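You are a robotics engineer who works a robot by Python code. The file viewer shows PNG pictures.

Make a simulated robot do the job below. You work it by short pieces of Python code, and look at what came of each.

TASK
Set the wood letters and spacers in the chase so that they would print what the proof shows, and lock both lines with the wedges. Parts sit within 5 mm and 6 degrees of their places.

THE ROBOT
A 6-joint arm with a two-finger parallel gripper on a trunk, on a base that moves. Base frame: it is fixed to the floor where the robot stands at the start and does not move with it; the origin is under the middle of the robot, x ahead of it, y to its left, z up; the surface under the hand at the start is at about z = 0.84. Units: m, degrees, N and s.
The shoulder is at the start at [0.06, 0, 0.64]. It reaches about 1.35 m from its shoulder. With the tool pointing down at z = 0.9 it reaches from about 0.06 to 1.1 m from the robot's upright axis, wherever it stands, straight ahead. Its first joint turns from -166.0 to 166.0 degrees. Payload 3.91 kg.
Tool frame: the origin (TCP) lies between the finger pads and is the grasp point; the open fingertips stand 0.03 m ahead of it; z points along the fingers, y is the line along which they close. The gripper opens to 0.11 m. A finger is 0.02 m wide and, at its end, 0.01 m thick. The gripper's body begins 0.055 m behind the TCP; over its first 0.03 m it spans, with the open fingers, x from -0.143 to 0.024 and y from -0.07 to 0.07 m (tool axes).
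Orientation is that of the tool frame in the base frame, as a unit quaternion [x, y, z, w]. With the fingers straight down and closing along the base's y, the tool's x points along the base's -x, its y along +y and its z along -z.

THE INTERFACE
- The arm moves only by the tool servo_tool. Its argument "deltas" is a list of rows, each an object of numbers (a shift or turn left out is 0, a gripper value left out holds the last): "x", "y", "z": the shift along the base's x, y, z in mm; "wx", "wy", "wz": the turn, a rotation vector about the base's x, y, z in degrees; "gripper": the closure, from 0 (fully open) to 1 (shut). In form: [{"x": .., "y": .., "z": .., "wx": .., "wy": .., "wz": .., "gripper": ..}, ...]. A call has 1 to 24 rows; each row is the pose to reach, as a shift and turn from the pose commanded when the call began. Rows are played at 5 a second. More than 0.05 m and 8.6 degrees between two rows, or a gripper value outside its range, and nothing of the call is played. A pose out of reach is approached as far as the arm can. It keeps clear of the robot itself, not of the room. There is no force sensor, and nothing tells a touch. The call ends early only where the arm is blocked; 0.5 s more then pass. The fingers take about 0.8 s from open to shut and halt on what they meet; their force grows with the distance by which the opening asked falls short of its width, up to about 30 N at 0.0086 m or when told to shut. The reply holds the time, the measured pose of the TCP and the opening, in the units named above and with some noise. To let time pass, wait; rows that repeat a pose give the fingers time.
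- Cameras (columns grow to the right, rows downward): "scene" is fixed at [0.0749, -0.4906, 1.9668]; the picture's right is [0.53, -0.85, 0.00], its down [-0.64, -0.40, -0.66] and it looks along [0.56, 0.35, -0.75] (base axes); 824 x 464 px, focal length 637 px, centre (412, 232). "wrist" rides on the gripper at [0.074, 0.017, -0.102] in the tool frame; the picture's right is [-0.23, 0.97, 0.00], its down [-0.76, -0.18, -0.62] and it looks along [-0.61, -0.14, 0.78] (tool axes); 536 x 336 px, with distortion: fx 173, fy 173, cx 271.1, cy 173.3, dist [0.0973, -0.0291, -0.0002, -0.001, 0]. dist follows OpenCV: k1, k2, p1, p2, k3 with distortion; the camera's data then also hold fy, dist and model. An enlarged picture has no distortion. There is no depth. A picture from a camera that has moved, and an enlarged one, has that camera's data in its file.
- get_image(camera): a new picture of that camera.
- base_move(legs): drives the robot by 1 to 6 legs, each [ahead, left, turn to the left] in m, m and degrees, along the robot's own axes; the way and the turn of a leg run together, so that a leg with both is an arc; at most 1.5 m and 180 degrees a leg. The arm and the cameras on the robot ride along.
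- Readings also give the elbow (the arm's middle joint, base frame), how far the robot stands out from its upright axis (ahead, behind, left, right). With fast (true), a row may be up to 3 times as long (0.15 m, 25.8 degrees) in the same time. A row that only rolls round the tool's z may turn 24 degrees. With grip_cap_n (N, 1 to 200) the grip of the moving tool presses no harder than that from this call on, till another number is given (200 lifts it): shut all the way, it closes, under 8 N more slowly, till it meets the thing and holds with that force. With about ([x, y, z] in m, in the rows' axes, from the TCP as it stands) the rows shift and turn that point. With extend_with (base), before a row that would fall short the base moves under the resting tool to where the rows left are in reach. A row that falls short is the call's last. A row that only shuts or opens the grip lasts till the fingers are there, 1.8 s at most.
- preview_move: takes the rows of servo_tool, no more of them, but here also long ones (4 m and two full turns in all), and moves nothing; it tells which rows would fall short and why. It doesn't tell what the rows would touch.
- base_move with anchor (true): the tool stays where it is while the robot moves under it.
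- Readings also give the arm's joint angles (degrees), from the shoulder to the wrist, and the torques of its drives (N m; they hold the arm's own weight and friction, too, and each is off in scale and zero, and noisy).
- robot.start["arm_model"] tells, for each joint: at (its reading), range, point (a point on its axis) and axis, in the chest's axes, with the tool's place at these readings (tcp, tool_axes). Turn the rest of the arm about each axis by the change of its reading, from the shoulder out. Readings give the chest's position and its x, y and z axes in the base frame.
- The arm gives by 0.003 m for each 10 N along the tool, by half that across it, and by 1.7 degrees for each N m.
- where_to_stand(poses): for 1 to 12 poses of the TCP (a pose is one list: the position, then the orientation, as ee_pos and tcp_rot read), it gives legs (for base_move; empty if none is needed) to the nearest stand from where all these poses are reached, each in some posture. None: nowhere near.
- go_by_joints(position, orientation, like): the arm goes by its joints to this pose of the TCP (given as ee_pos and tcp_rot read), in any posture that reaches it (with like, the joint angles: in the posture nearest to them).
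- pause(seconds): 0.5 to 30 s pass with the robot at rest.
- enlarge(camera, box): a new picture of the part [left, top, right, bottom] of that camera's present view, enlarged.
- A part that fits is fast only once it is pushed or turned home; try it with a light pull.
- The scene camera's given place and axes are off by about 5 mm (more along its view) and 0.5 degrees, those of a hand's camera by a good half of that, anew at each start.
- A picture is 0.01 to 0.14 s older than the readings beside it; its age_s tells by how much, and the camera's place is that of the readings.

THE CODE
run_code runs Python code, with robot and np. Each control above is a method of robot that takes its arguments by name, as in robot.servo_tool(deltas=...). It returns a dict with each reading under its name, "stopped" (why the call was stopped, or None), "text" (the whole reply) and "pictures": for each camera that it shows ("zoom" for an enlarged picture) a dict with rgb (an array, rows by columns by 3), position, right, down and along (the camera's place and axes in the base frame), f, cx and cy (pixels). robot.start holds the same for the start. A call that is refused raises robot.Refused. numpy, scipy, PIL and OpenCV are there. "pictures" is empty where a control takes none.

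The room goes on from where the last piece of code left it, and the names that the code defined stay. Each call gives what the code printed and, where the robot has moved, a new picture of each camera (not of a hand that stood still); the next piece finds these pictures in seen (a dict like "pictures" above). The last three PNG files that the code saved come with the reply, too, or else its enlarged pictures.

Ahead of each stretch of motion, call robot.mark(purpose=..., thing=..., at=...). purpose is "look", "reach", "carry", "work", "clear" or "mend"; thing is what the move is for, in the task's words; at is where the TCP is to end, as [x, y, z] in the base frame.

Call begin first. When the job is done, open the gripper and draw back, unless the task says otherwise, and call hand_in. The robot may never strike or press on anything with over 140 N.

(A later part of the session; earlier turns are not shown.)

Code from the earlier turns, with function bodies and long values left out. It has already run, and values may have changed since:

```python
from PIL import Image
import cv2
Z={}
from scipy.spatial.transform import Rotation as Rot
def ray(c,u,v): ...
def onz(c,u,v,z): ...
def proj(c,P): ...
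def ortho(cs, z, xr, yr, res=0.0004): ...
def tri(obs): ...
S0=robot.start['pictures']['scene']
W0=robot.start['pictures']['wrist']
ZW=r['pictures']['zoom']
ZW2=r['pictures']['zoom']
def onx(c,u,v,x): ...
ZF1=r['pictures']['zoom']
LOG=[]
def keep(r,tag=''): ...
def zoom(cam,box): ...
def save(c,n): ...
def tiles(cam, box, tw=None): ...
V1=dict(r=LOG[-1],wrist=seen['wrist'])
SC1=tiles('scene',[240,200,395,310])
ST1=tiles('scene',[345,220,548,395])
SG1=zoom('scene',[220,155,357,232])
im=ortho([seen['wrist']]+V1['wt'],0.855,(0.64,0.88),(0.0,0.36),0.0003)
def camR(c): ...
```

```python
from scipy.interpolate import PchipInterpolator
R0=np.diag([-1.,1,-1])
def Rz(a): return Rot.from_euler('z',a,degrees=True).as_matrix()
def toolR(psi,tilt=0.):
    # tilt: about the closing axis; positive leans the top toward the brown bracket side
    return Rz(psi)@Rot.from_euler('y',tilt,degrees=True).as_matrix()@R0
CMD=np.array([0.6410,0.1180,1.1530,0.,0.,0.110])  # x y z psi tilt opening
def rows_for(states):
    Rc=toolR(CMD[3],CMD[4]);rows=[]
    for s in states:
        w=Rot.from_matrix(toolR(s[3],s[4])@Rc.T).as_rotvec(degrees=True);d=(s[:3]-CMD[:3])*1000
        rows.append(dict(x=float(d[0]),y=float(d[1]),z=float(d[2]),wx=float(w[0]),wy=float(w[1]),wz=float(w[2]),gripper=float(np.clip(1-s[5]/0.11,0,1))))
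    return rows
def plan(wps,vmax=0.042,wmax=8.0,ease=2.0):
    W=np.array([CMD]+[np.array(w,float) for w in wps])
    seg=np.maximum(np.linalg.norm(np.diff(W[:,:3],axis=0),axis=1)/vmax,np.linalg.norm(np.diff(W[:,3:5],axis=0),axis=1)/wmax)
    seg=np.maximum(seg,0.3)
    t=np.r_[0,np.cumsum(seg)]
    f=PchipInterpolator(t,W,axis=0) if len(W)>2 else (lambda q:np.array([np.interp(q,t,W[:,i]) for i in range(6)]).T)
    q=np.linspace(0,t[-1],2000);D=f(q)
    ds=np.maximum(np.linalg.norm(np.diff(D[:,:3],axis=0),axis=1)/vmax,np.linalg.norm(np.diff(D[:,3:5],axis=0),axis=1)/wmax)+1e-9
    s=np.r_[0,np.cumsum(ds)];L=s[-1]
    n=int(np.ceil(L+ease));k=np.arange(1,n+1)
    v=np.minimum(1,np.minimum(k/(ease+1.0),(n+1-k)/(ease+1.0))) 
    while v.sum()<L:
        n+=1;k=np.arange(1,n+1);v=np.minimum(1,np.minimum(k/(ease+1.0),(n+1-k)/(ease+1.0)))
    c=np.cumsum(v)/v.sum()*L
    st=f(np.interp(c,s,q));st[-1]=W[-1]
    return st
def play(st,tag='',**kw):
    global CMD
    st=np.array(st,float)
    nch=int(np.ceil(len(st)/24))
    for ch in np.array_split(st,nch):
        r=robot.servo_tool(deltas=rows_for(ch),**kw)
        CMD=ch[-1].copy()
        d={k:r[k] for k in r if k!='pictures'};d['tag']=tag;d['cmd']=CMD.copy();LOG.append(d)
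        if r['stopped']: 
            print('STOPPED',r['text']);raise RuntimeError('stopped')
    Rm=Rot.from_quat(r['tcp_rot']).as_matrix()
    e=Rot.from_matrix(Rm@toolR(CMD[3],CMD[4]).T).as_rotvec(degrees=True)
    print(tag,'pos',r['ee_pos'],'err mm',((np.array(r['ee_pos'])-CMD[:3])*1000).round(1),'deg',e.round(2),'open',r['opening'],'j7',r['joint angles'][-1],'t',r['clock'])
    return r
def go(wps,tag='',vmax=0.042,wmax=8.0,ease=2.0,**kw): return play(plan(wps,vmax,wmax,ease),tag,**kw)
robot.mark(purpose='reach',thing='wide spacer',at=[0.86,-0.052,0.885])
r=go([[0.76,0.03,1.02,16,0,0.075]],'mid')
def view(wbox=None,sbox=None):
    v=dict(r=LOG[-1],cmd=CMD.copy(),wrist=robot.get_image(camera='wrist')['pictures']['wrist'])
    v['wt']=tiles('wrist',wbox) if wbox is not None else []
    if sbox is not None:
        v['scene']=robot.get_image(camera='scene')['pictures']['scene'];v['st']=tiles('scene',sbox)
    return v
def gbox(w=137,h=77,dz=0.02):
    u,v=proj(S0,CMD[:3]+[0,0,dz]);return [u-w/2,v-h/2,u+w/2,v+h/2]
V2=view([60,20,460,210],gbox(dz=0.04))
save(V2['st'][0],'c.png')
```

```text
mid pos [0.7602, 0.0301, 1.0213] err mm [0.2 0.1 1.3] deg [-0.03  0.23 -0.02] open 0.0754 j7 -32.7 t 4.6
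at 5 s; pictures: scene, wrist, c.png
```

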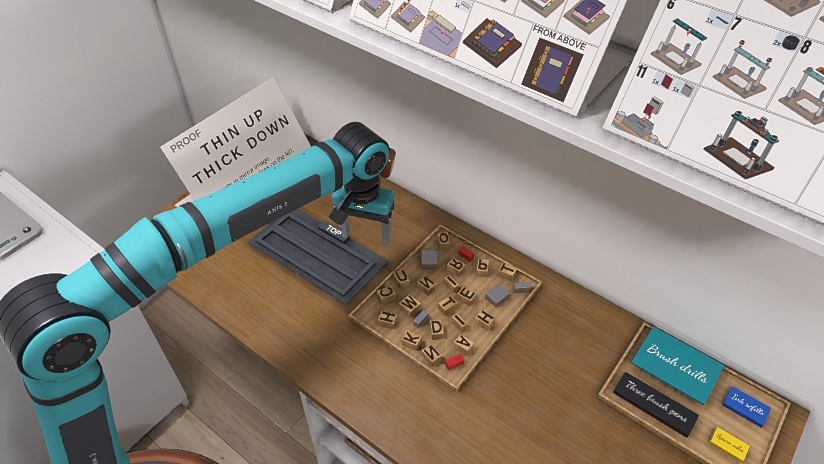

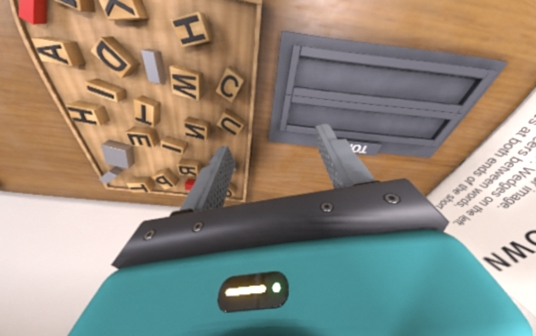

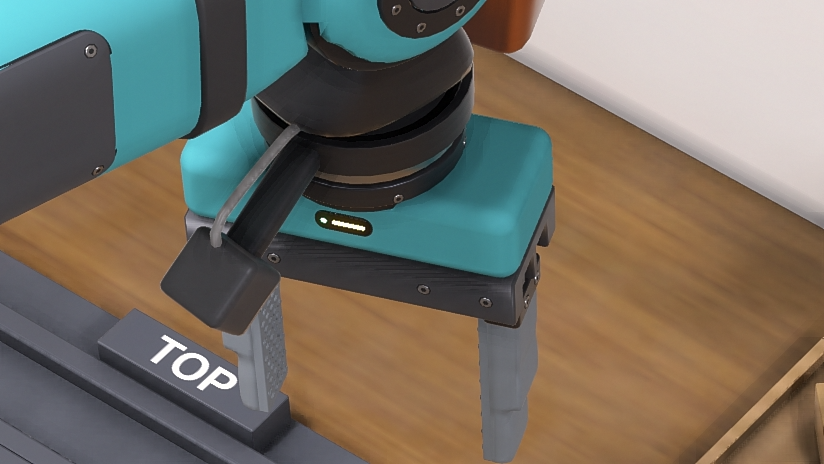

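```python
V2['wt']+=tiles('wrist',[0,0,130,120])+tiles('wrist',[130,0,300,56])+tiles('wrist',[430,40,520,150])
im=ortho([V2['wrist']]+V2['wt'],0.855,(0.64,0.88),(0.0,0.36),0.0003);save(im,'a.png')
im=ortho([V2['wrist']]+V2['wt'],0.868,(0.59,1.03),(-0.32,0.06),0.0004);save(im,'b.png')
im=ortho([V2['scene']]+ST1,0.868,(0.59,1.03),(-0.32,0.06),0.0004);save(im,'c.png')
```

```text
at 5 s; pictures: a.png, b.png, c.png
```

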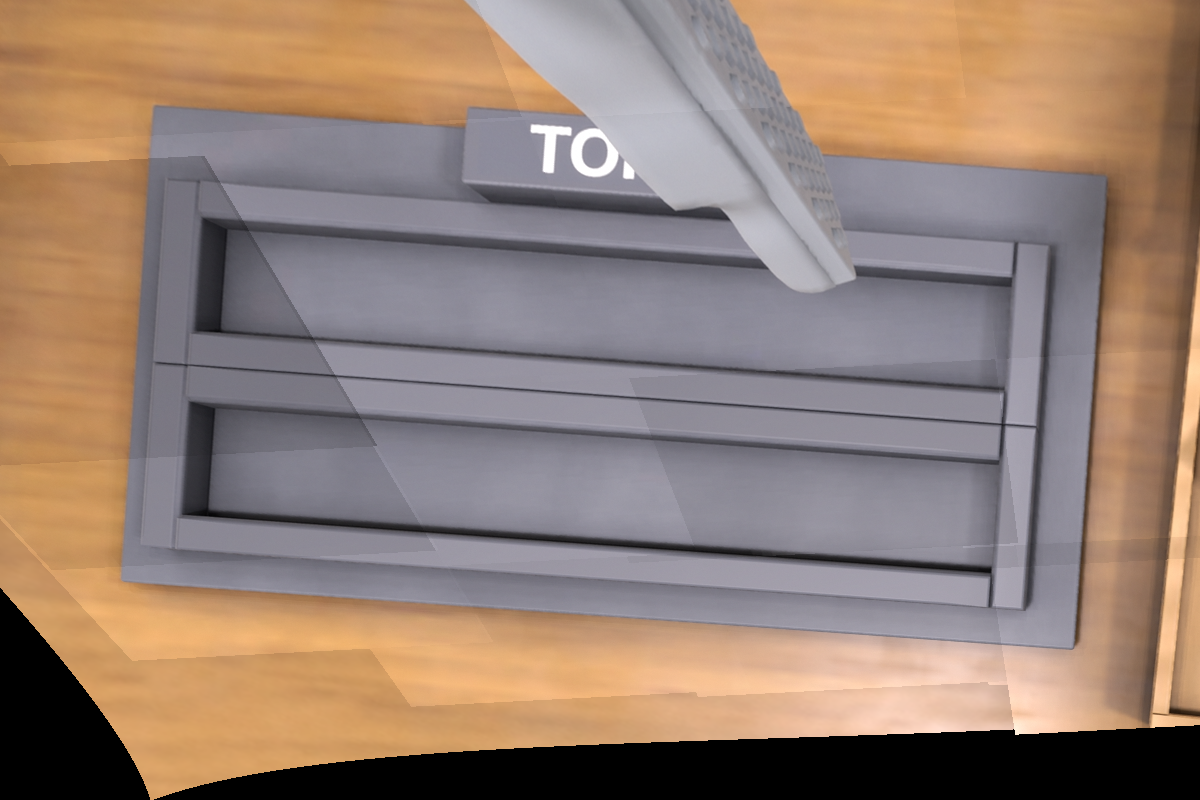

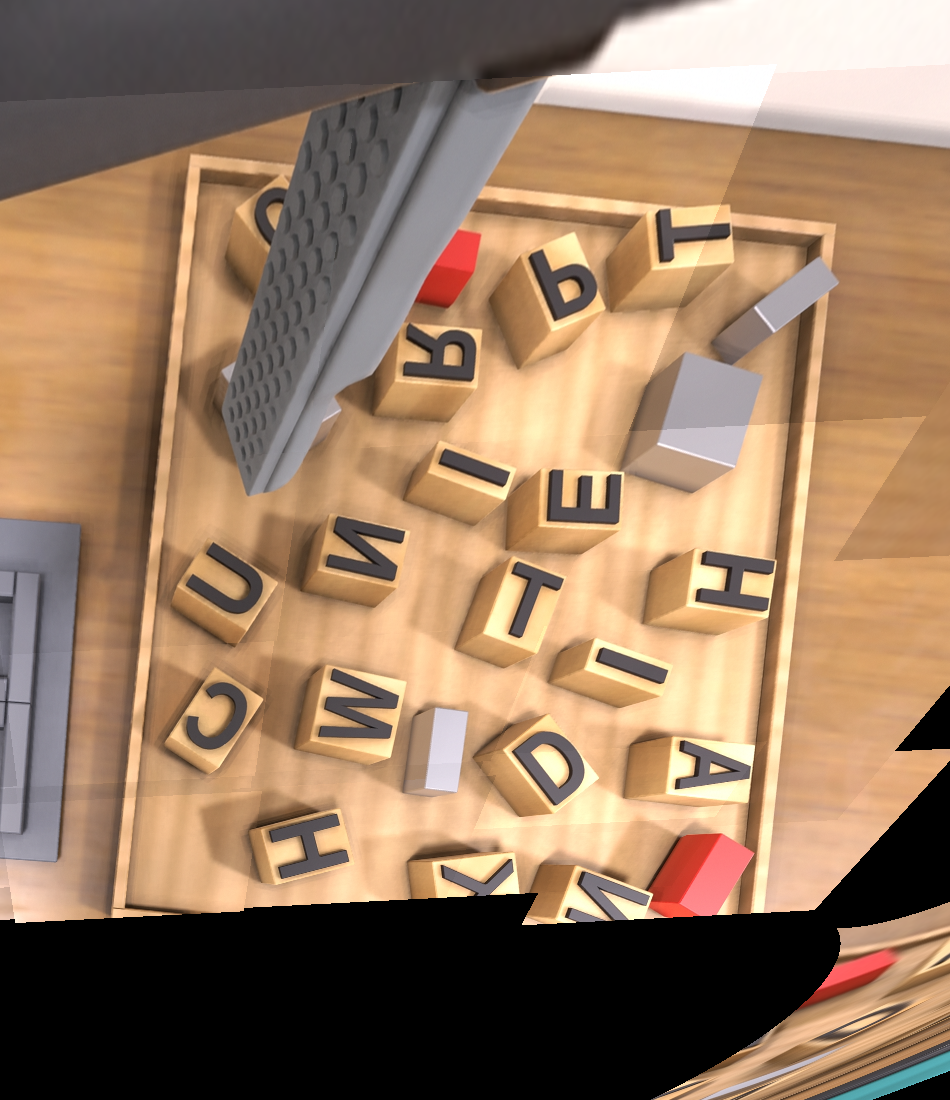

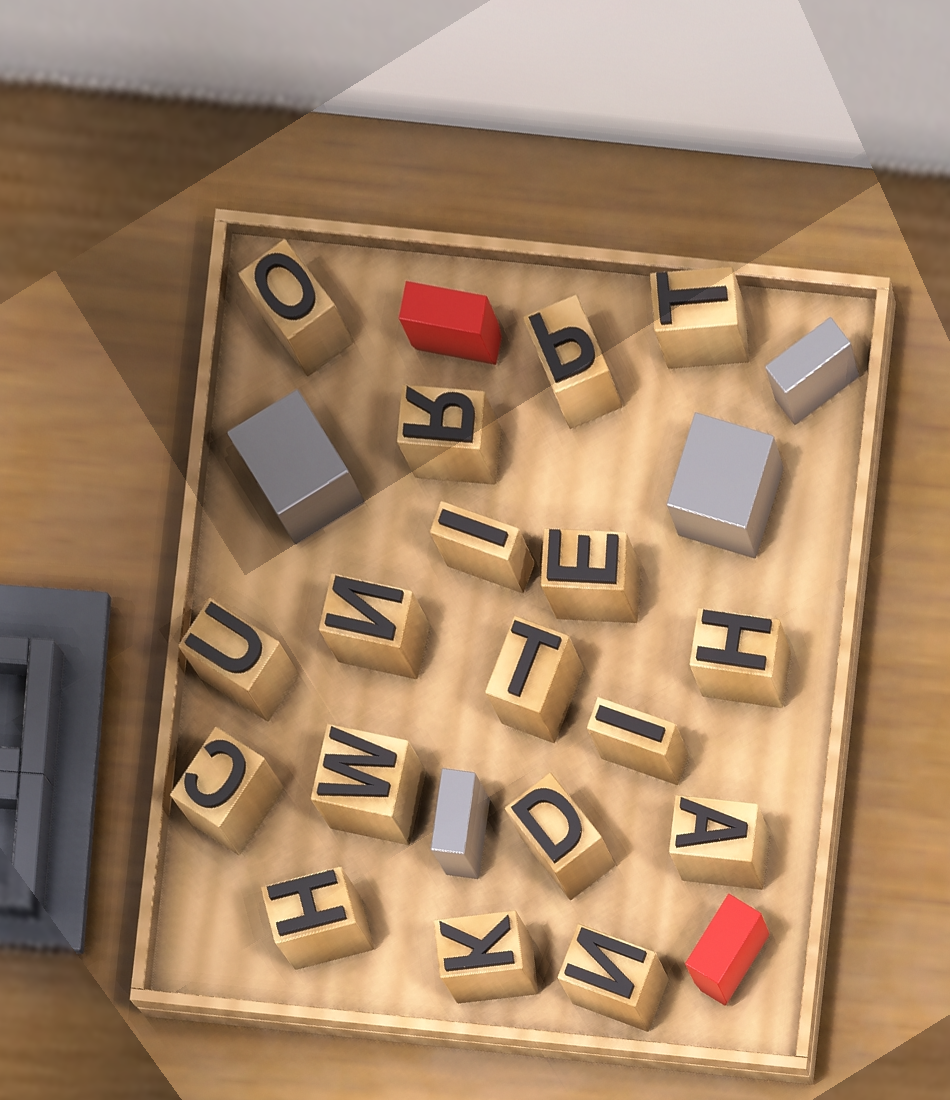

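```python
from scipy.optimize import least_squares
from scipy import ndimage as ndi
def o2w(u,v,z,xr,yr,res): return np.array([xr[1]-v*res,yr[1]-u*res,z])
TR=((0.59,1.03),(-0.32,0.06),0.0004);CH=((0.64,0.88),(0.0,0.36),0.0003)
def nray(c,P):
    d=camR(c).T@(np.asarray(P)-c['position']);return d[:2]/d[2]
def pray(c,u,v):
    p,d=ray(c,u,v);return nray(c,p+d)
G={'O':(283,286),'P':(562,345),'T1':(688,298),'R':(440,415),'I1':(472,527),'E':(582,557),'N1':(362,608),'U':(225,638),'T2':(530,652),'H1':(735,640),'I2':(632,722),'C':(214,772),'W':(355,762),'D':(546,818),'A':(710,822),'H2':(305,903),'K':(478,942),'N2':(604,960)}
def glyph(cs,P,res=0.00015,h=0.024):
    xr=(P[0]-h,P[0]+h);yr=(P[1]-h,P[1]+h)
    im=ortho(cs,P[2],xr,yr,res).astype(float)
    rb=(im[...,0]-im[...,2])/(im.sum(-1)+30); 
    m=(rb<0.045)&(im.mean(-1)<135)&(im.sum(-1)>0)
    m=ndi.binary_opening(m,iterations=2)
    lab,n=ndi.label(m);best=None
    for i in range(1,n+1):
        vv,uu=np.nonzero(lab==i);a=len(vv)*res*res*1e6
        if a<60 or a>420 or vv.min()<2 or uu.min()<2 or vv.max()>m.shape[0]-3 or uu.max()>m.shape[1]-3: continue
        Q=o2w(uu.mean(),vv.mean(),P[2],xr,yr,res);d=np.linalg.norm(Q-P)
        if d<0.009 and (best is None or d<best[0]): best=(d,Q,a)
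    return best
OBS=[] # view, point, normalised ray, sigma
V0=dict(r=robot.start,wrist=W0,wt=[ZW],cmd=None)
VIEWS={'V0':V0,'V1':V1,'V2':V2}
for k,uv in G.items():
    P=o2w(*uv,0.868,*TR);b=glyph(ST1,P);s=k+' %s'%(None if b is None else (b[1][:2].round(4),round(b[2])),)
    if b is None: print(s);continue
    OBS.append(('S',k,nray(S0,b[1]),0.00015))
    for vn in ('V0','V1','V2'):
        v=VIEWS[vn];bb=glyph(v['wt'],b[1]+[0.024,0,0])
        if bb is not None and 0.75<bb[2]/b[2]<1.3:
            OBS.append((vn,k,nray(v['wrist'],bb[1]),0.0006));s+=' | %s %s %d'%(vn,((bb[1]-b[1])[:2]*1000).round(1),bb[2])
    print(s)
save(zoom('wrist',[130,195,219,251]),'a.png');ZS1=zoom('wrist',[130,195,219,251]);ZS2=zoom('wrist',[315,175,404,231]);save(ZS2,'b.png')
```

```text
O (array([ 0.9158, -0.0537]), 207)
P (array([ 0.8909, -0.1651]), 236) | V2 [25.1 -0.7] 238
T1 (array([ 0.9117, -0.2129]), 159) | V2 [25. -1.] 157
R (array([ 0.8633, -0.1166]), 259) | V1 [27.6 -0.9] 204 | V2 [24.8 -0.7] 260
I1 (array([ 0.8192, -0.1289]), 122) | V2 [24.  -0.7] 125
E (array([ 0.8055, -0.1726]), 264) | V2 [23.9 -1.1] 280
N1 (array([ 0.7872, -0.0854]), 280) | V2 [23.6 -0.7] 296
U (array([ 0.7732, -0.0315]), 222) | V1 [26.3 -0.2] 190 | V2 [23.7 -0.5] 234
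T2 (array([ 0.7694, -0.1516]), 164) | V2 [23.4 -0.9] 174
H1 (array([ 0.7745, -0.2334]), 265) | V1 [25.6 -1.1] 223 | V2 [23.3 -1. ] 278
I2 (array([ 0.7408, -0.1919]), 124) | V1 [25.2 -1.1] 105 | V2 [23.1 -1.1] 133
C (array([ 0.7197, -0.0273]), 186) | V1 [25.3 -0. ] 161 | V2 [23.1 -0.7] 202
W (array([ 0.7232, -0.0828]), 321) | V2 [23.1 -0.9] 346
D (array([ 0.7017, -0.1596]), 259) | V1 [24.6 -1.1] 239 | V2 [22.6 -1.3] 294
A (array([ 0.7   , -0.2238]), 196) | V1 [24.6 -1.1] 172 | V2 [22.8 -1.1] 216
H2 (array([ 0.6693, -0.0625]), 269) | V1 [24.4 -0.4] 239 | V2 [22.4 -1.1] 288
K (array([ 0.651 , -0.1308]), 224) | V1 [24.2 -0.7] 204
N2 (array([ 0.6451, -0.182 ]), 281) | V1 [24.  -0.9] 278
at 5 s; pictures: a.png, b.png
```

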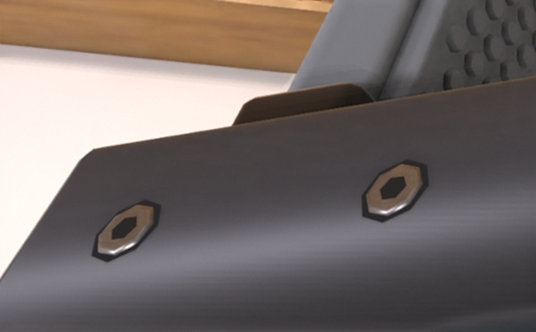

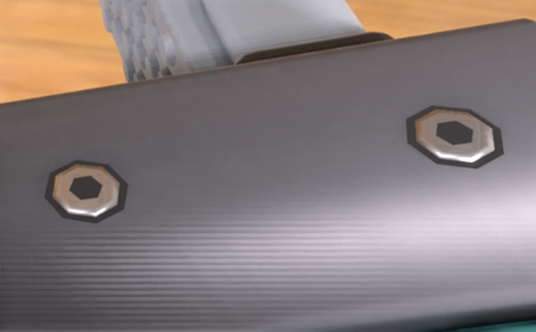

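```python
ZT1=zoom('wrist',[185,135,260,182]);ZT2=zoom('wrist',[290,112,365,159]);save(ZT1,'a.png');save(ZT2,'b.png')
```

```text
at 5 s; pictures: a.png, b.png
```

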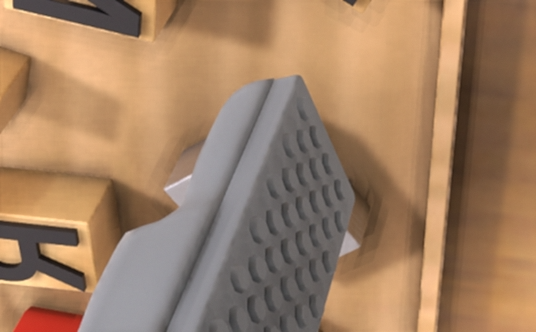

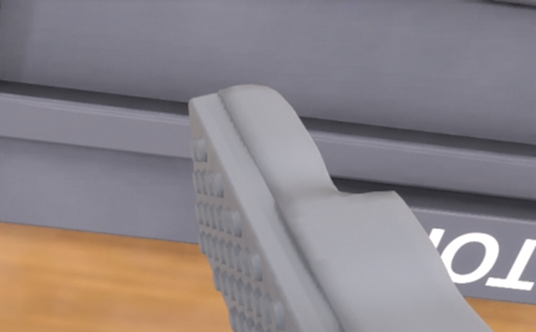

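```python
for n,(s,a,b) in dict(c1=((193,446),(179,356),(186,366)),c2=((1004,505),(997,417),(1002,424)),c3=((161,443),(146,354),(154,362)),c4=((1038,506),(1031,419),(1036,426)),
      p1=((115,675),(95,581),(122,580)),p2=((1089,744),(1060,652),(1075,648)),p3=((1126,262),(1094,171),(1107,176)),p4=((153,192),None,(154,106))).items():
    OBS.append(('S',n,nray(S0,o2w(*s,0.855,*CH)),0.0003))
    if a: OBS.append(('V1',n,nray(V1['wrist'],o2w(*a,0.855,*CH)),0.001))
    if b: OBS.append(('V2',n,nray(V2['wrist'],o2w(*b,0.855,*CH)),0.0014))
# tool points: (kind, sign)
TOBS=[('W',None,'s2',-1,pray(ZS1,124,229),.002),('W',None,'s1',-1,pray(ZS1,393,190),.002),('W',None,'s1',1,pray(ZS2,86,187),.002),('W',None,'s2',1,pray(ZS2,455,132),.002)]
for vn,c,l in (('V1',SG1,[('s2',1,175,119),('s1',1,230,145),('s1',-1,367,210),('s2',-1,426,238)]),('V2',V2['st'][0],[('s1',1,274,258),('s1',-1,424,290),('s2',-1,486,302)]),('V0',Z['f'],[('s1',1,458,112),('s1',-1,626,195),('s2',-1,697,230)])):
    for k,s,u,v in l: TOBS.append(('S',vn,k,s,pray(c,u,v),0.0003))
TOBS+=[('W',0.0754,'tipn',-1,pray(ZT1,300,75),.003),('W',0.0754,'tipf',-1,pray(ZT1,354,196),.004),('W',0.0754,'tipn',1,pray(ZT2,189,101),.003),
       ('W',0.1099,'tipn',-1,pray(ZF1,340,61),.003),('W',0.1099,'tipf',-1,pray(ZF1,377,130),.004),('W',0.1099,'tipn',1,pray(ZW2,165,105),.003)]
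def toolpose(r): return np.array(r['ee_pos']),Rot.from_quat(r['tcp_rot']).as_matrix()
XN_p=np.array([0.0723,0.0168,-0.1022]);XN_R=Rot.from_matrix([toolpose(v['r'])[1].T@camR(v['wrist']) for v in (V0,V1,V2)]).mean().as_matrix()
rv=lambda w:Rot.from_rotvec(w).as_matrix()
SR0=Rot.from_matrix(camR(S0)).as_matrix()
def bundle():
    global CAL
    vn=list(VIEWS);pn=sorted({o[1] for o in OBS});pn=[p for p in pn if sum(o[1]==p for o in OBS)>=2]
    ob=[o for o in OBS if o[1] in pn]
    P0=[]
    for p in pn:
        o=[o for o in ob if o[1]==p][-1];c=S0 if o[0]=='S' else VIEWS[o[0]]['wrist'];d=camR(c)@np.r_[o[2],1];P0.append(c['position']+d*(0.86-c['position'][2])/d[2])
    x0=np.r_[np.zeros(12+6*len(vn)),[0.024,-0.062,0.035,0.053,0.008,0.03,0.0],np.ravel(P0)]
    TP={n:toolpose(VIEWS[n]['r']) for n in vn}
    def unpack(x):
        S=(S0['position']+x[:3],rv(x[3:6])@SR0);X=(XN_p+x[6:9],rv(x[9:12])@XN_R)
        T={n:(TP[n][0]+x[12+6*i:15+6*i],rv(x[15+6*i:18+6*i])@TP[n][1]) for i,n in enumerate(vn)}
        k=12+6*len(vn);return S,X,T,x[k:k+7],dict(zip(pn,x[k+7:].reshape(-1,3)))
    def f(x,detail=False):
        S,X,T,g,P=unpack(x)
        res=[x[:3]/0.007,x[3:6]/0.009,x[6:9]/0.003,x[9:12]/0.005,[(g[5]-0.03)/0.0007,g[6]/0.001]]
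        for i,n in enumerate(vn):
            res+=[x[12+6*i:15+6*i]/0.0005,x[15+6*i:18+6*i]/0.002]
            c=VIEWS[n]['wrist']
            res+=[(T[n][0]+T[n][1]@XN_p-c['position'])/0.0006,Rot.from_matrix(T[n][1]@XN_R@camR(c).T).as_rotvec()/0.002]
        C={n:(T[n][0]+T[n][1]@X[0],T[n][1]@X[1]) for n in vn};C['S']=S
        for v,p,r,s in ob:
            d=C[v][1].T@(P[p]-C[v][0]);e=(d[:2]/d[2]-r)/s;res.append(e)
            if detail and abs(e).max()>2: print(v,p,e.round(1))
        for cam,a,k,sg,r,s in TOBS:
            Q={'s1':lambda:[g[0],sg*g[2],g[1]],'s2':lambda:[g[0],sg*g[3],g[1]],'tipn':lambda:[g[4],sg*(a/2+g[6]),g[5]],'tipf':lambda:[-g[4],sg*(a/2+g[6]),g[5]]}[k]()
            d=X[1].T@(Q-X[0]) if cam=='W' else S[1].T@(T[a][0]+T[a][1]@Q-S[0])
            e=(d[:2]/d[2]-r)/s;res.append(e)
            if detail and abs(e).max()>2: print(cam,a,k,sg,e.round(1))
        return np.concatenate(res)
    s=least_squares(f,x0,loss='soft_l1',x_scale=0.001,max_nfev=40);f(s.x,True)
    S,X,T,g,P=unpack(s.x);CAL=dict(S=S,X=X,T=T,g=g,P=P)
    cov=np.linalg.inv(s.jac.T@s.jac);sd=np.sqrt(np.diag(cov))
    print('cost',s.cost,len(s.fun));print('scene',(s.x[:3]*1e3).round(1),np.degrees(s.x[3:6]).round(2),'wrist',(s.x[6:9]*1e3).round(1),np.degrees(s.x[9:12]).round(2),'g',(g*1e3).round(1))
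    for i,n in enumerate(vn): print(n,(s.x[12+6*i:15+6*i]*1e3).round(2),np.degrees(s.x[15+6*i:18+6*i]).round(2))
    print('sd pt',(sd[-3:]*1e3).round(2),'sd X',(sd[6:9]*1e3).round(2),np.degrees(sd[9:12]).round(2))
    print({k:(v*1e3).round(1).tolist() for k,v in P.items()})
bundle()
```

```text
S p2 [0.3 2.1]
S p4 [5.5 0.9]
cost 26.634007578770262 220
scene [ 0.  -5.5  3.9] [ 0.07 -0.64 -0.3 ] wrist [0.9 0.1 0.4] [0.09 0.15 0.26] g [ 21.5 -60.1  25.2  46.    9.4  30.5  -0.3]
V0 [ 0.34 -0.27  0.16] [-0.02  0.05  0.01]
V1 [-0.34  0.17 -0.39] [-0.01 -0.05 -0.03]
V2 [-0.12 -0.59 -0.17] [ 0.1  -0.01  0.07]
sd pt [ 6.79 11.28 11.42] sd X [0.96 0.21 1.68] [0.1  0.16 0.11]
{'A': [721.9, -228.1, 865.6], 'C': [742.8, -29.0, 865.8], 'D': [723.6, -163.1, 865.9], 'E': [829.5, -176.4, 865.8], 'H1': [797.6, -237.9, 865.6], 'H2': [691.1, -64.7, 866.0], 'I1': [843.8, -132.1, 865.7], 'I2': [763.5, -195.8, 865.7], 'K': [672.3, -133.7, 865.6], 'N1': [811.3, -88.0, 865.8], 'N2': [666.1, -185.6, 865.6], 'P': [917.1, -168.8, 865.5], 'R': [888.8, -119.7, 865.9], 'T1': [937.9, -217.5, 865.6], 'T2': [792.8, -155.0, 865.7], 'U': [797.3, -33.3, 865.9], 'W': [746.1, -85.3, 865.7], 'c1': [771.4, 304.5, 853.9], 'c2': [753.7, 59.2, 850.8], 'c3': [772.7, 314.9, 853.0], 'c4': [753.1, 48.9, 850.9], 'p1': [707.7, 335.5, 843.6], 'p2': [685.6, 37.9, 839.4], 'p3': [834.5, 26.8, 840.8], 'p4': [848.6, 312.5, 855.8]}
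at 5 s; pictures: none, as the robot has not moved
```

```python
def withpose(c,p,R):
    d=dict(c);d['position']=np.array(p);d['right'],d['down'],d['along']=R[:,0],R[:,1],R[:,2];return d
def cs(l): return [withpose(c,*CAL['S']) for c in l]
def cw(l,T): return [withpose(c,T[0]+T[1]@CAL['X'][0],T[1]@CAL['X'][1]) for c in l]
def prep(c):
    if 'fl' not in c:
        a=np.log(c['rgb'].astype(np.float32)+25)
        c['fl']=cv2.GaussianBlur(a,(0,0),0.8)
    return c
def box_edges(x,y,th,L,W,zt,h,cam,R=None):
    # th: azimuth of the body (L) axis; returns visible edges
    a=np.radians(th);u=np.array([np.cos(a),np.sin(a),0]);v=np.array([-np.sin(a),np.cos(a),0]);c=np.array([x,y,zt]);dz=np.array([0,0,-h])
    C=[c+u*L/2*i+v*W/2*j for i,j in((1,1),(-1,1),(-1,-1),(1,-1))];N=[v,-u,-v,u]
    vis=[(cam-C[i])@N[i]>0.03*np.linalg.norm(cam-C[i]) for i in range(4)]
    E=[(C[i],C[(i+1)%4],'t%d'%i) for i in range(4)]
    E+=[(C[i]+dz,C[(i+1)%4]+dz,'b%d'%i) for i in range(4) if vis[i]]
    E+=[(C[i],C[i]+dz,'v%d'%i) for i in range(4) if vis[i] or vis[i-1]]
    return E
def best_tile(cl,P,m=6):
    best=None
    for c in cl:
        uv=proj(c,P);h,w=c['rgb'].shape[:2];d=min(uv[...,0].min(),w-uv[...,0].max(),uv[...,1].min(),h-uv[...,1].max())
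        if d>m and (best is None or d>best[0]): best=(d,c)
    return None if best is None else best[1]
def measure_edge(cl,A,B,rng,t0=0.12,t1=0.88):
    # finds the image line of edge AB; returns cam, two pixels, strength
    P=np.array([A+(B-A)*t0,A+(B-A)*t1]);c=best_tile(cl,P,m=3)
    if c is None: return None
    prep(c);a,b=proj(c,P);l=np.linalg.norm(b-a)
    if l<6: return None
    t=(b-a)/l;n=np.array([-t[1],t[0]]);sc=c['f']/np.linalg.norm(P.mean(0)-c['position']);R=max(2.5,rng*sc)
    ts=np.linspace(0,1,max(8,int(l/2)));offs=np.arange(-R-2,R+2.01,0.25)
    best=None
    for sl in np.linspace(-1,1,11)*min(R,0.06*l):
        pts=a[None,None]+ts[:,None,None]*(b-a)+(offs[None,:,None]+sl*(2*ts[:,None,None]-1))*n
        im=cv2.remap(c['fl'],pts[...,0].astype(np.float32),pts[...,1].astype(np.float32),cv2.INTER_LINEAR,borderMode=cv2.BORDER_REPLICATE)
        g=(im[:,8:]-im[:,:-8]);g=np.linalg.norm(np.median(g,0)*0.5+0.5*g.mean(0),axis=-1);o=offs[4:-4]
        gg=g*np.exp(-0.5*(o/(1.2*R))**2);i=np.argmax(gg)
        if best is None or gg[i]>best[0]: best=(gg[i],o[i],sl)
    s,o,sl=best
    return c,a+(o-sl)*n,b+(o+sl)*n,s
def edge_res(c,pa,pb,A,B):
    out=[]
    Nn=np.cross(A-c['position'],B-c['position']);Nn/=np.linalg.norm(Nn);D=np.linalg.norm((A+B)/2-c['position'])
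    for p in (pa,pb):
        d=(p[0]-c['cx'])/c['f']*c['right']+(p[1]-c['cy'])/c['f']*c['down']+c['along'];out.append(Nn@d/np.linalg.norm(d)*D)
    return np.array(out)
def fit_box(cl,p0,free=(0,1,2,3,4,6),rngs=(0.0025,0.0012,0.0007),skip=(),sig=(0.003,0.003,5,0.002,0.003,0.002,0.003)):
    p=np.array(p0,float);cam=cl[0]['position'];free=list(free);sig=np.array(sig);pp=p.copy()
    for rg in rngs:
        M={}
        for A,B,n in box_edges(*p,cam):
            if n in skip or n[0] in skip: continue
            m=measure_edge(cl,A,B,rg)
            if m is not None and m[3]>0.03: M[n]=m
        def f(x):
            q=p.copy();q[free]=x;r=[(x-pp[free])/sig[free]*0.5]
            E={n:(A,B) for A,B,n in box_edges(*q,cam)}
            for n,m in M.items():
                r.append(edge_res(m[0],m[1],m[2],*E[n])/0.0002*min(1,m[3]/0.15) if n in E else np.zeros(2))
            return np.concatenate(r)
        s=least_squares(f,p[free],loss='cauchy',x_scale=sig[free]);p[free]=s.x
    return p,np.sqrt(np.mean(s.fun**2)),len(M)
def overlay(cl,boxes,P,size=0.06,out=300,extra=()):
    # virtual pinhole view centred on P
    c0=cl[0];d=np.array(P)-c0['position'];D=np.linalg.norm(d);al=d/D;ri=np.cross(c0['down'],al);ri/=np.linalg.norm(ri);dn=np.cross(al,ri)
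    ow,oh=(out,out) if np.isscalar(out) else out
    vc=dict(position=c0['position'],right=ri,down=dn,along=al,f=ow*D/size,cx=ow/2,cy=oh/2)
    U,Vv=np.meshgrid(np.arange(ow),np.arange(oh));Pt=c0['position']+al+((U-ow/2)/vc['f'])[...,None]*ri+((Vv-oh/2)/vc['f'])[...,None]*dn
    im=np.zeros((oh,ow,3),np.uint8);bd=np.zeros((oh,ow))
    for c in cl:
        uv=proj(c,Pt).astype(np.float32);h,w=c['rgb'].shape[:2]
        dd=np.minimum(np.minimum(uv[...,0],w-1-uv[...,0]),np.minimum(uv[...,1],h-1-uv[...,1]))
        if c.get('dist') is not None or c['f']<700 and w==824: dd=np.minimum(dd,0.5)
        m=dd>bd
        if m.any(): im[m]=cv2.remap(np.ascontiguousarray(c['rgb']),uv[...,0],uv[...,1],cv2.INTER_CUBIC)[m];bd[m]=dd[m]
    E=[e for b in boxes for e in box_edges(*b,c0['position'])]+list(extra)
    for e in E:
        a,b=proj(vc,np.array(e[:2]));n=max(2,int(np.linalg.norm(a-b)/7))
        for t in np.linspace(0,1,n):
            q=a+(b-a)*t
            if 0<=q[0]<ow and 0<=q[1]<oh: cv2.circle(im,(int(q[0]*16),int(q[1]*16)),10,(0,255,0),-1,cv2.LINE_AA,4)
    overlay.vc=vc
    return im
def from_old(u,v,z):
    r=nray(S0,o2w(u,v,0.868,*TR));d=CAL['S'][1]@np.r_[r,1];return CAL['S'][0]+d*(z-CAL['S'][0][2])/d[2]
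INIT={'O':(283,286,28,22),'P':(560,340,202,22),'T1':(692,298,94,23),'R':(441,414,-92,22),'I1':(472,527,72,13),'E':(582,557,90,22),'N1':(362,608,81,24),'U':(224,636,53,23),'T2':(526,657,-22,23),'H1':(735,640,86,24),'I2':(632,722,72,13),'C':(214,772,-40,23),'W':(355,762,82,30),'D':(548,818,-145,23),'A':(713,823,-96,22),'H2':(305,903,106,24),'K':(478,942,-86,23),'N2':(604,960,68,24),
 'WA':(289,457,122,39),'WB':(721,470,77,39),'S1':(454,811,-5,14),'S2':(808,355,-50,14),'Q1':(445,307,81,15),'Q2':(722,933,-30,15)}
STc=cs(ST1);PART={};ims=[]
for k,(u,v,th,w) in INIT.items():
    zt=0.8645 if k[0] not in 'SQ' and k not in('WA','WB') else 0.862
    P=from_old(u,v,zt)
    p,e,n=fit_box(STc,[P[0],P[1],th,0.032,w/1000,zt,zt-0.842]);PART[k]=p
    print(k,(p[:2]*1e3).round(1),p[2].round(1),(p[3:]*1e3).round(1),round(e,2),n)
    ims.append(overlay(STc,[p],[p[0],p[1],0.855],0.062,230))
save(np.vstack([np.hstack(ims[i:i+6]) for i in range(0,24,6)]),'a.png')
```

```text
O [943.8 -55.4] 33.1 [ 28.6  19.8 864.5  24.6] 2.89 8
P [ 921.8 -169.9] 202.9 [ 30.5  21.8 864.5  25.2] 0.54 7
T1 [ 937.7 -222.8] 94.3 [ 31.2  23.9 864.5  20.5] 0.42 9
R [ 891.2 -118.5] -95.0 [ 28.3  21.5 864.5  23.7] 0.76 8
I1 [ 841.8 -132.6] 70.0 [ 32.5  11.1 864.5  20.4] 2.67 9
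E [ 832.4 -175.2] 87.2 [ 31.1  20.9 864.5  24.2] 1.94 9
N1 [811.7 -88.3] 77.2 [ 33.8  20.8 864.5  24.6] 0.97 9
U [799.6 -32.1] 55.8 [ 31.1  23.2 864.5  26.7] 3.06 9
T2 [ 788.6 -153.6] -21.0 [ 33.1  23.8 864.5  20.6] 3.45 9
H1 [ 798.2 -236.8] 81.5 [ 31.   21.  864.5  24.4] 1.2 9
I2 [ 763.4 -197.1] 70.6 [ 31.9  12.2 864.5  23.5] 1.92 9
C [745.7 -28. ] -33.9 [ 31.2  21.8 864.5  24.1] 2.02 9
W [745.8 -85.5] 77.8 [ 33.5  31.6 864.5  18.3] 1.69 9
D [ 725.3 -164.8] -141.9 [ 28.6  22.1 864.5  25.9] 2.29 9
A [ 721.1 -229.2] -96.3 [ 33.5  23.7 864.5  20.2] 0.96 9
H2 [691.3 -62.8] 104.6 [ 31.5  20.9 864.5  24.4] 1.66 9
K [ 675.7 -134.6] -83.9 [ 31.2  21.5 864.5  24.4] 1.52 9
N2 [ 668.5 -185. ] 68.5 [ 30.4  25.  864.5  24.7] 1.35 8
WA [877.9 -55.6] 121.4 [ 34.   40.2 862.   19.4] 1.48 7
WB [ 869.1 -231.7] 73.1 [ 33.6  39.8 862.   17.7] 0.58 9
S1 [ 730.3 -122.8] -7.8 [ 33.7  13.6 862.   18.4] 0.68 9
S2 [ 916.3 -267.4] -52.9 [ 33.6  13.7 862.   18.4] 0.6 9
Q1 [ 936.7 -118.8] 79.2 [ 33.5  15.9 862.   19.4] 2.18 9
Q2 [ 677.5 -232.3] -31.8 [ 33.8  15.5 862.   16.1] 1.28 9
at 5 s; pictures: a.png
```

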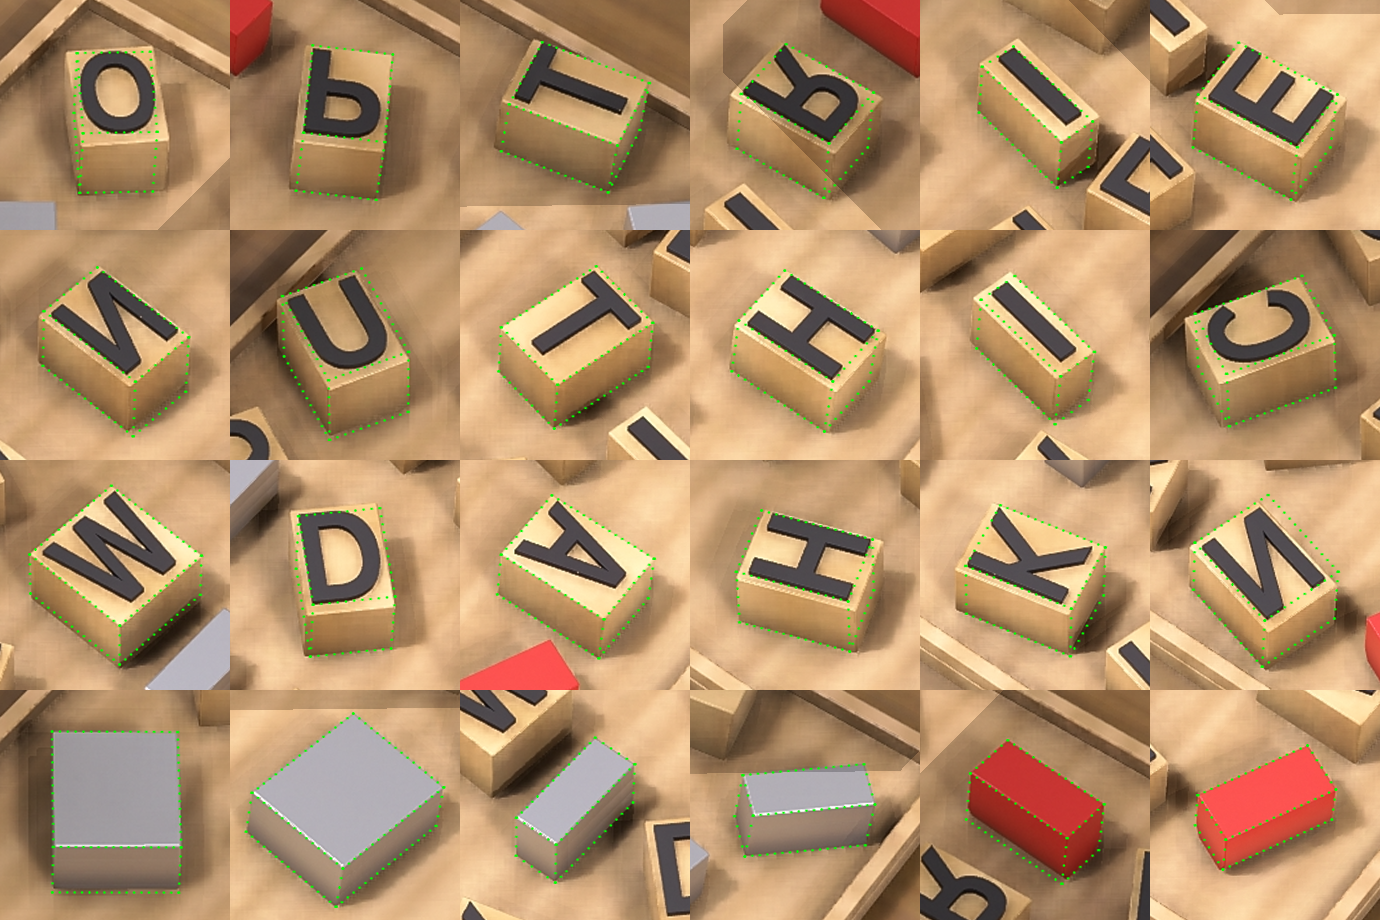

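```python
import warnings;warnings.filterwarnings('ignore')
def prep(c,mask):
    if 'fl' not in c or 'flm' not in c:
        f=c['rgb'].astype(np.float32);a=cv2.GaussianBlur(np.log(f+25),(0,0),0.8);c['fl']=a
        g=cv2.GaussianBlur(f,(0,0),1.0);m=((g[...,0]-g[...,2])/(g.sum(-1)+30)<0.05)&(g.mean(-1)<125)
        b=a.copy();b[ndi.binary_dilation(m,iterations=2)]=np.nan;c['flm']=b
    return c['flm'] if mask else c['fl']
MASK=False
def measure_edge(cl,A,B,rng,t0=0.1,t1=0.9):
    P=np.array([A+(B-A)*t0,A+(B-A)*t1]);c=best_tile(cl,P,m=3)
    if c is None: return None
    F=prep(c,MASK);a,b=proj(c,P);l=np.linalg.norm(b-a)
    if l<6: return None
    t=(b-a)/l;n=np.array([-t[1],t[0]]);sc=c['f']/np.linalg.norm(P.mean(0)-c['position']);R=max(2.0,rng*sc)
    ts=np.linspace(0,1,int(np.clip(l/2,8,60)));offs=np.arange(-R-2,R+2.01,0.25)
    best=None
    for sl in np.linspace(-1,1,11)*min(R,0.06*l):
        pts=a[None,None]+ts[:,None,None]*(b-a)+(offs[None,:,None]+sl*(2*ts[:,None,None]-1))*n
        im=cv2.remap(F,pts[...,0].astype(np.float32),pts[...,1].astype(np.float32),cv2.INTER_LINEAR,borderMode=cv2.BORDER_REPLICATE)
        g=(im[:,8:]-im[:,:-8]);ok=np.isfinite(g[...,0]).mean(0)
        g=np.linalg.norm(np.nan_to_num(np.nanmean(g,0)),axis=-1)*np.clip((ok-0.15)/0.4,0,1);o=offs[4:-4]
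        gg=g*np.exp(-0.5*(o/(1.2*R))**2);i=np.argmax(gg)
        if best is None or gg[i]>best[0]: best=(gg[i],o[i],sl)
    s,o,sl=best
    return c,a+(o-sl)*n,b+(o+sl)*n,s
def isletter(k): return k[0] not in 'SQ' and k not in('WA','WB')
WID={k:0.024 for k in INIT};WID.update(I1=.014,I2=.014,W=.032,WA=.040,WB=.040,S1=.014,S2=.014,Q1=.016,Q2=.016)
ims=[]
for k,(u,v,th,w) in INIT.items():
    MASK=isletter(k);zt=0.8648 if MASK else 0.8628
    P=from_old(u,v,zt-(0.001 if MASK else 0))
    p0=[P[0],P[1],th-2,0.0337,WID[k]-0.0003,zt,zt-0.8448]
    p,e,n=fit_box(STc,p0,free=(0,1,2),skip=('b','v') if k[0]=='Q' else ())
    p2,e,n=fit_box(STc,p,free=(0,1,2,3,4,6),rngs=(0.0008,));PART[k]=p
    print(k,(p[:2]*1e3).round(1),p[2].round(1),'|',((p2-p)[:2]*1e3).round(1),(p2-p)[2].round(1),(p2[3:]*1e3).round(1),round(e,2),n)
    ims.append(overlay(STc,[p],[p[0],p[1],0.855],0.062,230))
save(np.vstack([np.hstack(ims[i:i+6]) for i in range(0,24,6)]),'a.png')
MASK=False
print('TOP',tri([(withpose(S0,*CAL['S']),*proj(S0,o2w(470,258,0.855,*CH))),(cw([V1['wrist']],CAL['T']['V1'])[0],*proj(V1['wrist'],o2w(469,170,0.855,*CH))),(cw([V2['wrist']],CAL['T']['V2'])[0],*proj(V2['wrist'],o2w(463,182,0.855,*CH)))]))
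print('TOP',tri([(withpose(S0,*CAL['S']),*proj(S0,o2w(733,280,0.855,*CH))),(cw([V1['wrist']],CAL['T']['V1'])[0],*proj(V1['wrist'],o2w(737,190,0.855,*CH)))]))
```

```text
O [942.3 -56.3] 36.9 | [0.  0.1] -0.4 [ 34.   23.8 864.8  20.5] 0.91 9
P [ 922.3 -168.4] 203.1 | [0.  0.1] 0.1 [ 33.7  24.  864.8  19.7] 0.9 6
T1 [ 937.2 -221.7] 94.5 | [0.1 0. ] -0.0 [ 33.7  23.8 864.8  20.5] 0.53 9
R [ 889.7 -118.9] -94.8 | [ 0. -0.] 0.1 [ 33.6  24.  864.8  20.2] 0.77 9
I1 [ 843.1 -132.5] 69.9 | [ 0. -0.] -0.1 [ 33.7  13.7 864.8  20.4] 1.06 9
E [ 831.  -176.6] 86.9 | [ 0.1 -0.1] -0.0 [ 33.7  24.1 864.8  20.2] 1.49 9
N1 [812.2 -86.2] 80.9 | [0.4 0.3] -3.6 [ 33.3  22.3 864.8  23.7] 1.98 9
U [797.2 -32.8] 56.9 | [0.1 0.1] -0.2 [ 34.1  23.6 864.8  20.5] 1.19 9
T2 [ 788.3 -153.8] -21.3 | [-0.2 -0.1] -0.0 [ 33.4  23.3 864.8  20.2] 1.24 9
H1 [ 796.8 -238. ] 81.4 | [0.1 0. ] 0.1 [ 33.6  24.1 864.8  20.1] 0.93 9
I2 [ 762.8 -196.1] 70.4 | [0. 0.] 0.1 [ 33.8  13.6 864.8  20.3] 1.12 9
C [743.1 -28.2] -33.2 | [0.1 0.1] -0.3 [ 33.5  24.1 864.8  20.4] 0.84 9
W [745.5 -85.8] 77.8 | [ 0. -0.] -0.1 [ 33.6  31.6 864.8  20.5] 1.45 9
D [ 726.4 -162.7] -141.8 | [-1.1 -0.6] 0.7 [ 31.3  23.5 864.8  19.4] 1.53 8
A [ 720.9 -229.2] -96.7 | [ 0.1 -0. ] 0.0 [ 33.6  23.7 864.8  20.2] 0.86 9
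H2 [690.6 -64.8] 104.7 | [0.2 0.1] 0.0 [ 33.7  24.3 864.8  20.3] 1.16 9
K [ 674.2 -133.9] -83.7 | [ 0.  -0.1] 0.0 [ 33.5  23.8 864.8  20.1] 0.36 9
N2 [ 666.  -185.5] 67.2 | [-0.5 -0.2] 2.0 [ 33.6  23.7 864.8  20.1] 1.29 9
WA [877.1 -56. ] 121.9 | [0.  0.1] -0.0 [ 34.   39.9 862.8  18.2] 1.17 7
WB [ 868.5 -231.9] 73.1 | [0. 0.] 0.0 [ 33.7  39.7 862.8  18. ] 0.67 9
S1 [ 729.8 -123. ] -8.0 | [ 0. -0.] 0.0 [ 33.7  13.6 862.8  18.2] 0.66 9
S2 [ 915.5 -267.7] -52.8 | [0.1 0. ] -0.2 [ 33.7  13.8 862.8  18.2] 0.54 9
Q1 [ 936.1 -119.1] 79.2 | [ 0. -0.] -0.0 [ 33.5  15.8 862.8  18.8] 1.72 9
Q2 [ 677.1 -232.6] -31.7 | [-0.1  0.1] 0.2 [ 33.9  15.6 862.8  18.3] 1.56 9
TOP (array([0.82359287, 0.21642919, 0.85967128]), [array([-0.2,  0.2]), array([-0. ,  0.2]), array([-0.2,  0.1])])
TOP (array([0.81786531, 0.1373897 , 0.85842301]), [array([-0.,  0.]), array([0., 0.])])
at 5 s; pictures: a.png
```

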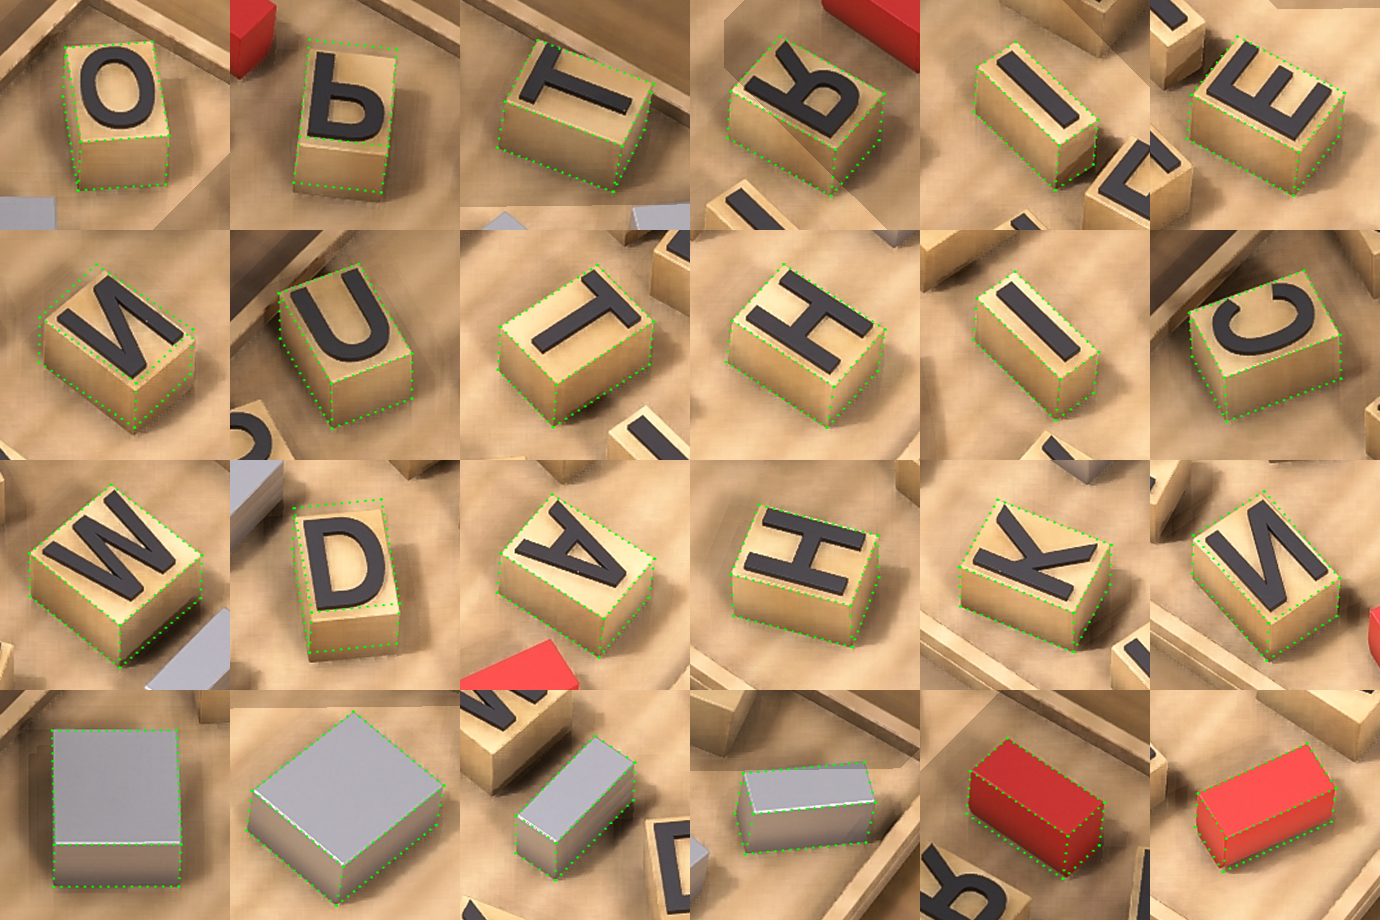

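```python
ims=[]
for k,p0 in dict(N1=(0.8113,-0.0880,77.5),P=(0.9205,-0.1692,203),D=(0.7242,-0.1645,-141.5),N2=(0.6661,-0.1856,68.5)).items():
    MASK=True;p=PART[k].copy();p[:3]=p0
    p,e,n=fit_box(STc,p,free=(0,1,2),rngs=(0.0012,0.0008,0.0006));PART[k]=p;print(k,(p[:2]*1e3).round(1),p[2].round(1),round(e,2),n)
    ims.append(overlay(STc,[p],[p[0],p[1],0.855],0.062,300))
save(np.hstack(ims),'a.png');MASK=False
def rect(c,th,L,W):
    a=np.radians(th);u=np.array([np.cos(a),np.sin(a)]);v=np.array([-u[1],u[0]])
    return np.array([c+u*L/2*i+v*W/2*j for i,j in((1,1),(-1,1),(-1,-1),(1,-1))])
def pdist(A,B):
    def one(A,B):
        d=1e9
        for i in range(4):
            a,b=B[i],B[(i+1)%4];t=np.clip((A-a)@(b-a)/((b-a)@(b-a)),0,1);d=min(d,np.linalg.norm(A-a-t[:,None]*(b-a),axis=1).min())
        return d
    ar,_=cv2.intersectConvexConvex((A*1e3).astype(np.float32),(B*1e3).astype(np.float32))
    return -np.sqrt(ar)/1e3 if ar>0 else min(one(A,B),one(B,A))
def clear(k,op=0.042,others=None,across=False):
    p=PART[k];th=p[2]+(90 if across else 0);a=np.radians(th);u=np.array([np.cos(a),np.sin(a)]);out=[]
    for s in (1,-1):
        F=rect(p[:2]+s*u*(op/2+0.005),th,0.010,0.020)
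        d=sorted((round(pdist(F,rect(q[:2],q[2],0.034,WID[n]))*1e3,1),n) for n,q in PART.items() if n!=k and (others is None or n in others))
        out.append(d[0])
    return out
for k in PART: print(k,clear(k))
Sc=withpose(S0,*CAL['S'])
# tray rim corners and wall line
def tri2(a,b): return tri([(Sc,*proj(S0,o2w(*a,0.868,*TR))),(cw([V2['wrist']],CAL['T']['V2'])[0],*proj(V2['wrist'],o2w(*b,0.868,*TR)))])[0].round(4)
print('rim',tri2((216,209),(190,155)),tri2((893,278),(837,224)))
for uv in [(100,90),(400,122),(800,163),(940,175)]: print('wall S',from_old(*uv,0.84).round(4))
c2=cw([V2['wrist']],CAL['T']['V2'])[0]
for uv in [(545,103),(750,127),(940,147)]: print('wall W',onz(c2,*proj(V2['wrist'],o2w(*uv,0.868,*TR)),0.84).round(4))
```

```text
N1 [810.6 -88.3] 77.4 1.1 9
P [ 919.2 -169.7] 202.9 1.36 7
D [ 723.7 -164.5] -142.7 1.07 9
N2 [ 665.3 -185.8] 69.3 0.8 9
O [(np.float64(55.3), 'Q1'), (np.float64(11.0), 'WA')]
P [(np.float64(27.5), 'T1'), (np.float64(11.5), 'Q1')]
T1 [(np.float64(10.3), 'P'), (np.float64(12.9), 'S2')]
R [(np.float64(14.2), 'P'), (np.float64(12.3), 'WA')]
I1 [(np.float64(15.5), 'R'), (np.float64(-6.6), 'E')]
E [(np.float64(-5.3), 'I1'), (np.float64(14.8), 'WB')]
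N1 [(np.float64(9.2), 'U'), (np.float64(24.8), 'I1')]
U [(np.float64(40.4), 'C'), (np.float64(14.3), 'N1')]
T2 [(np.float64(0.4), 'E'), (np.float64(16.1), 'D')]
H1 [(np.float64(17.4), 'E'), (np.float64(44.7), 'WB')]
I2 [(np.float64(5.3), 'T2'), (np.float64(9.1), 'A')]
C [(np.float64(4.8), 'U'), (np.float64(29.1), 'H2')]
W [(np.float64(7.4), 'C'), (np.float64(0.5), 'S1')]
D [(np.float64(10.5), 'N2'), (np.float64(5.8), 'S1')]
A [(np.float64(18.3), 'Q2'), (np.float64(13.2), 'D')]
H2 [(np.float64(29.8), 'C'), (np.float64(18.8), 'K')]
K [(np.float64(2.6), 'N2'), (np.float64(17.8), 'H2')]
N2 [(np.float64(1.5), 'K'), (np.float64(2.0), 'Q2')]
WA [(np.float64(37.0), 'U'), (np.float64(13.9), 'R')]
WB [(np.float64(26.3), 'E'), (np.float64(27.8), 'S2')]
S1 [(np.float64(10.9), 'W'), (np.float64(12.0), 'K')]
S2 [(np.float64(39.4), 'T1'), (np.float64(4.3), 'WB')]
Q1 [(np.float64(11.3), 'O'), (np.float64(2.5), 'P')]
Q2 [(np.float64(-1.4), 'A'), (np.float64(6.9), 'N2')]
rim [ 0.9888 -0.0208  0.8484] [ 0.9587 -0.2999  0.8479]
wall S [1.0457 0.0309 0.84  ]
wall S [ 1.0315 -0.0938  0.84  ]
wall S [ 1.0133 -0.2601  0.84  ]
wall S [ 1.0079 -0.3182  0.84  ]
wall W [ 1.0207 -0.1798  0.84  ]
wall W [ 1.0098 -0.2708  0.84  ]
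wall W [ 1.0006 -0.3551  0.84  ]
at 5 s; pictures: a.png
```

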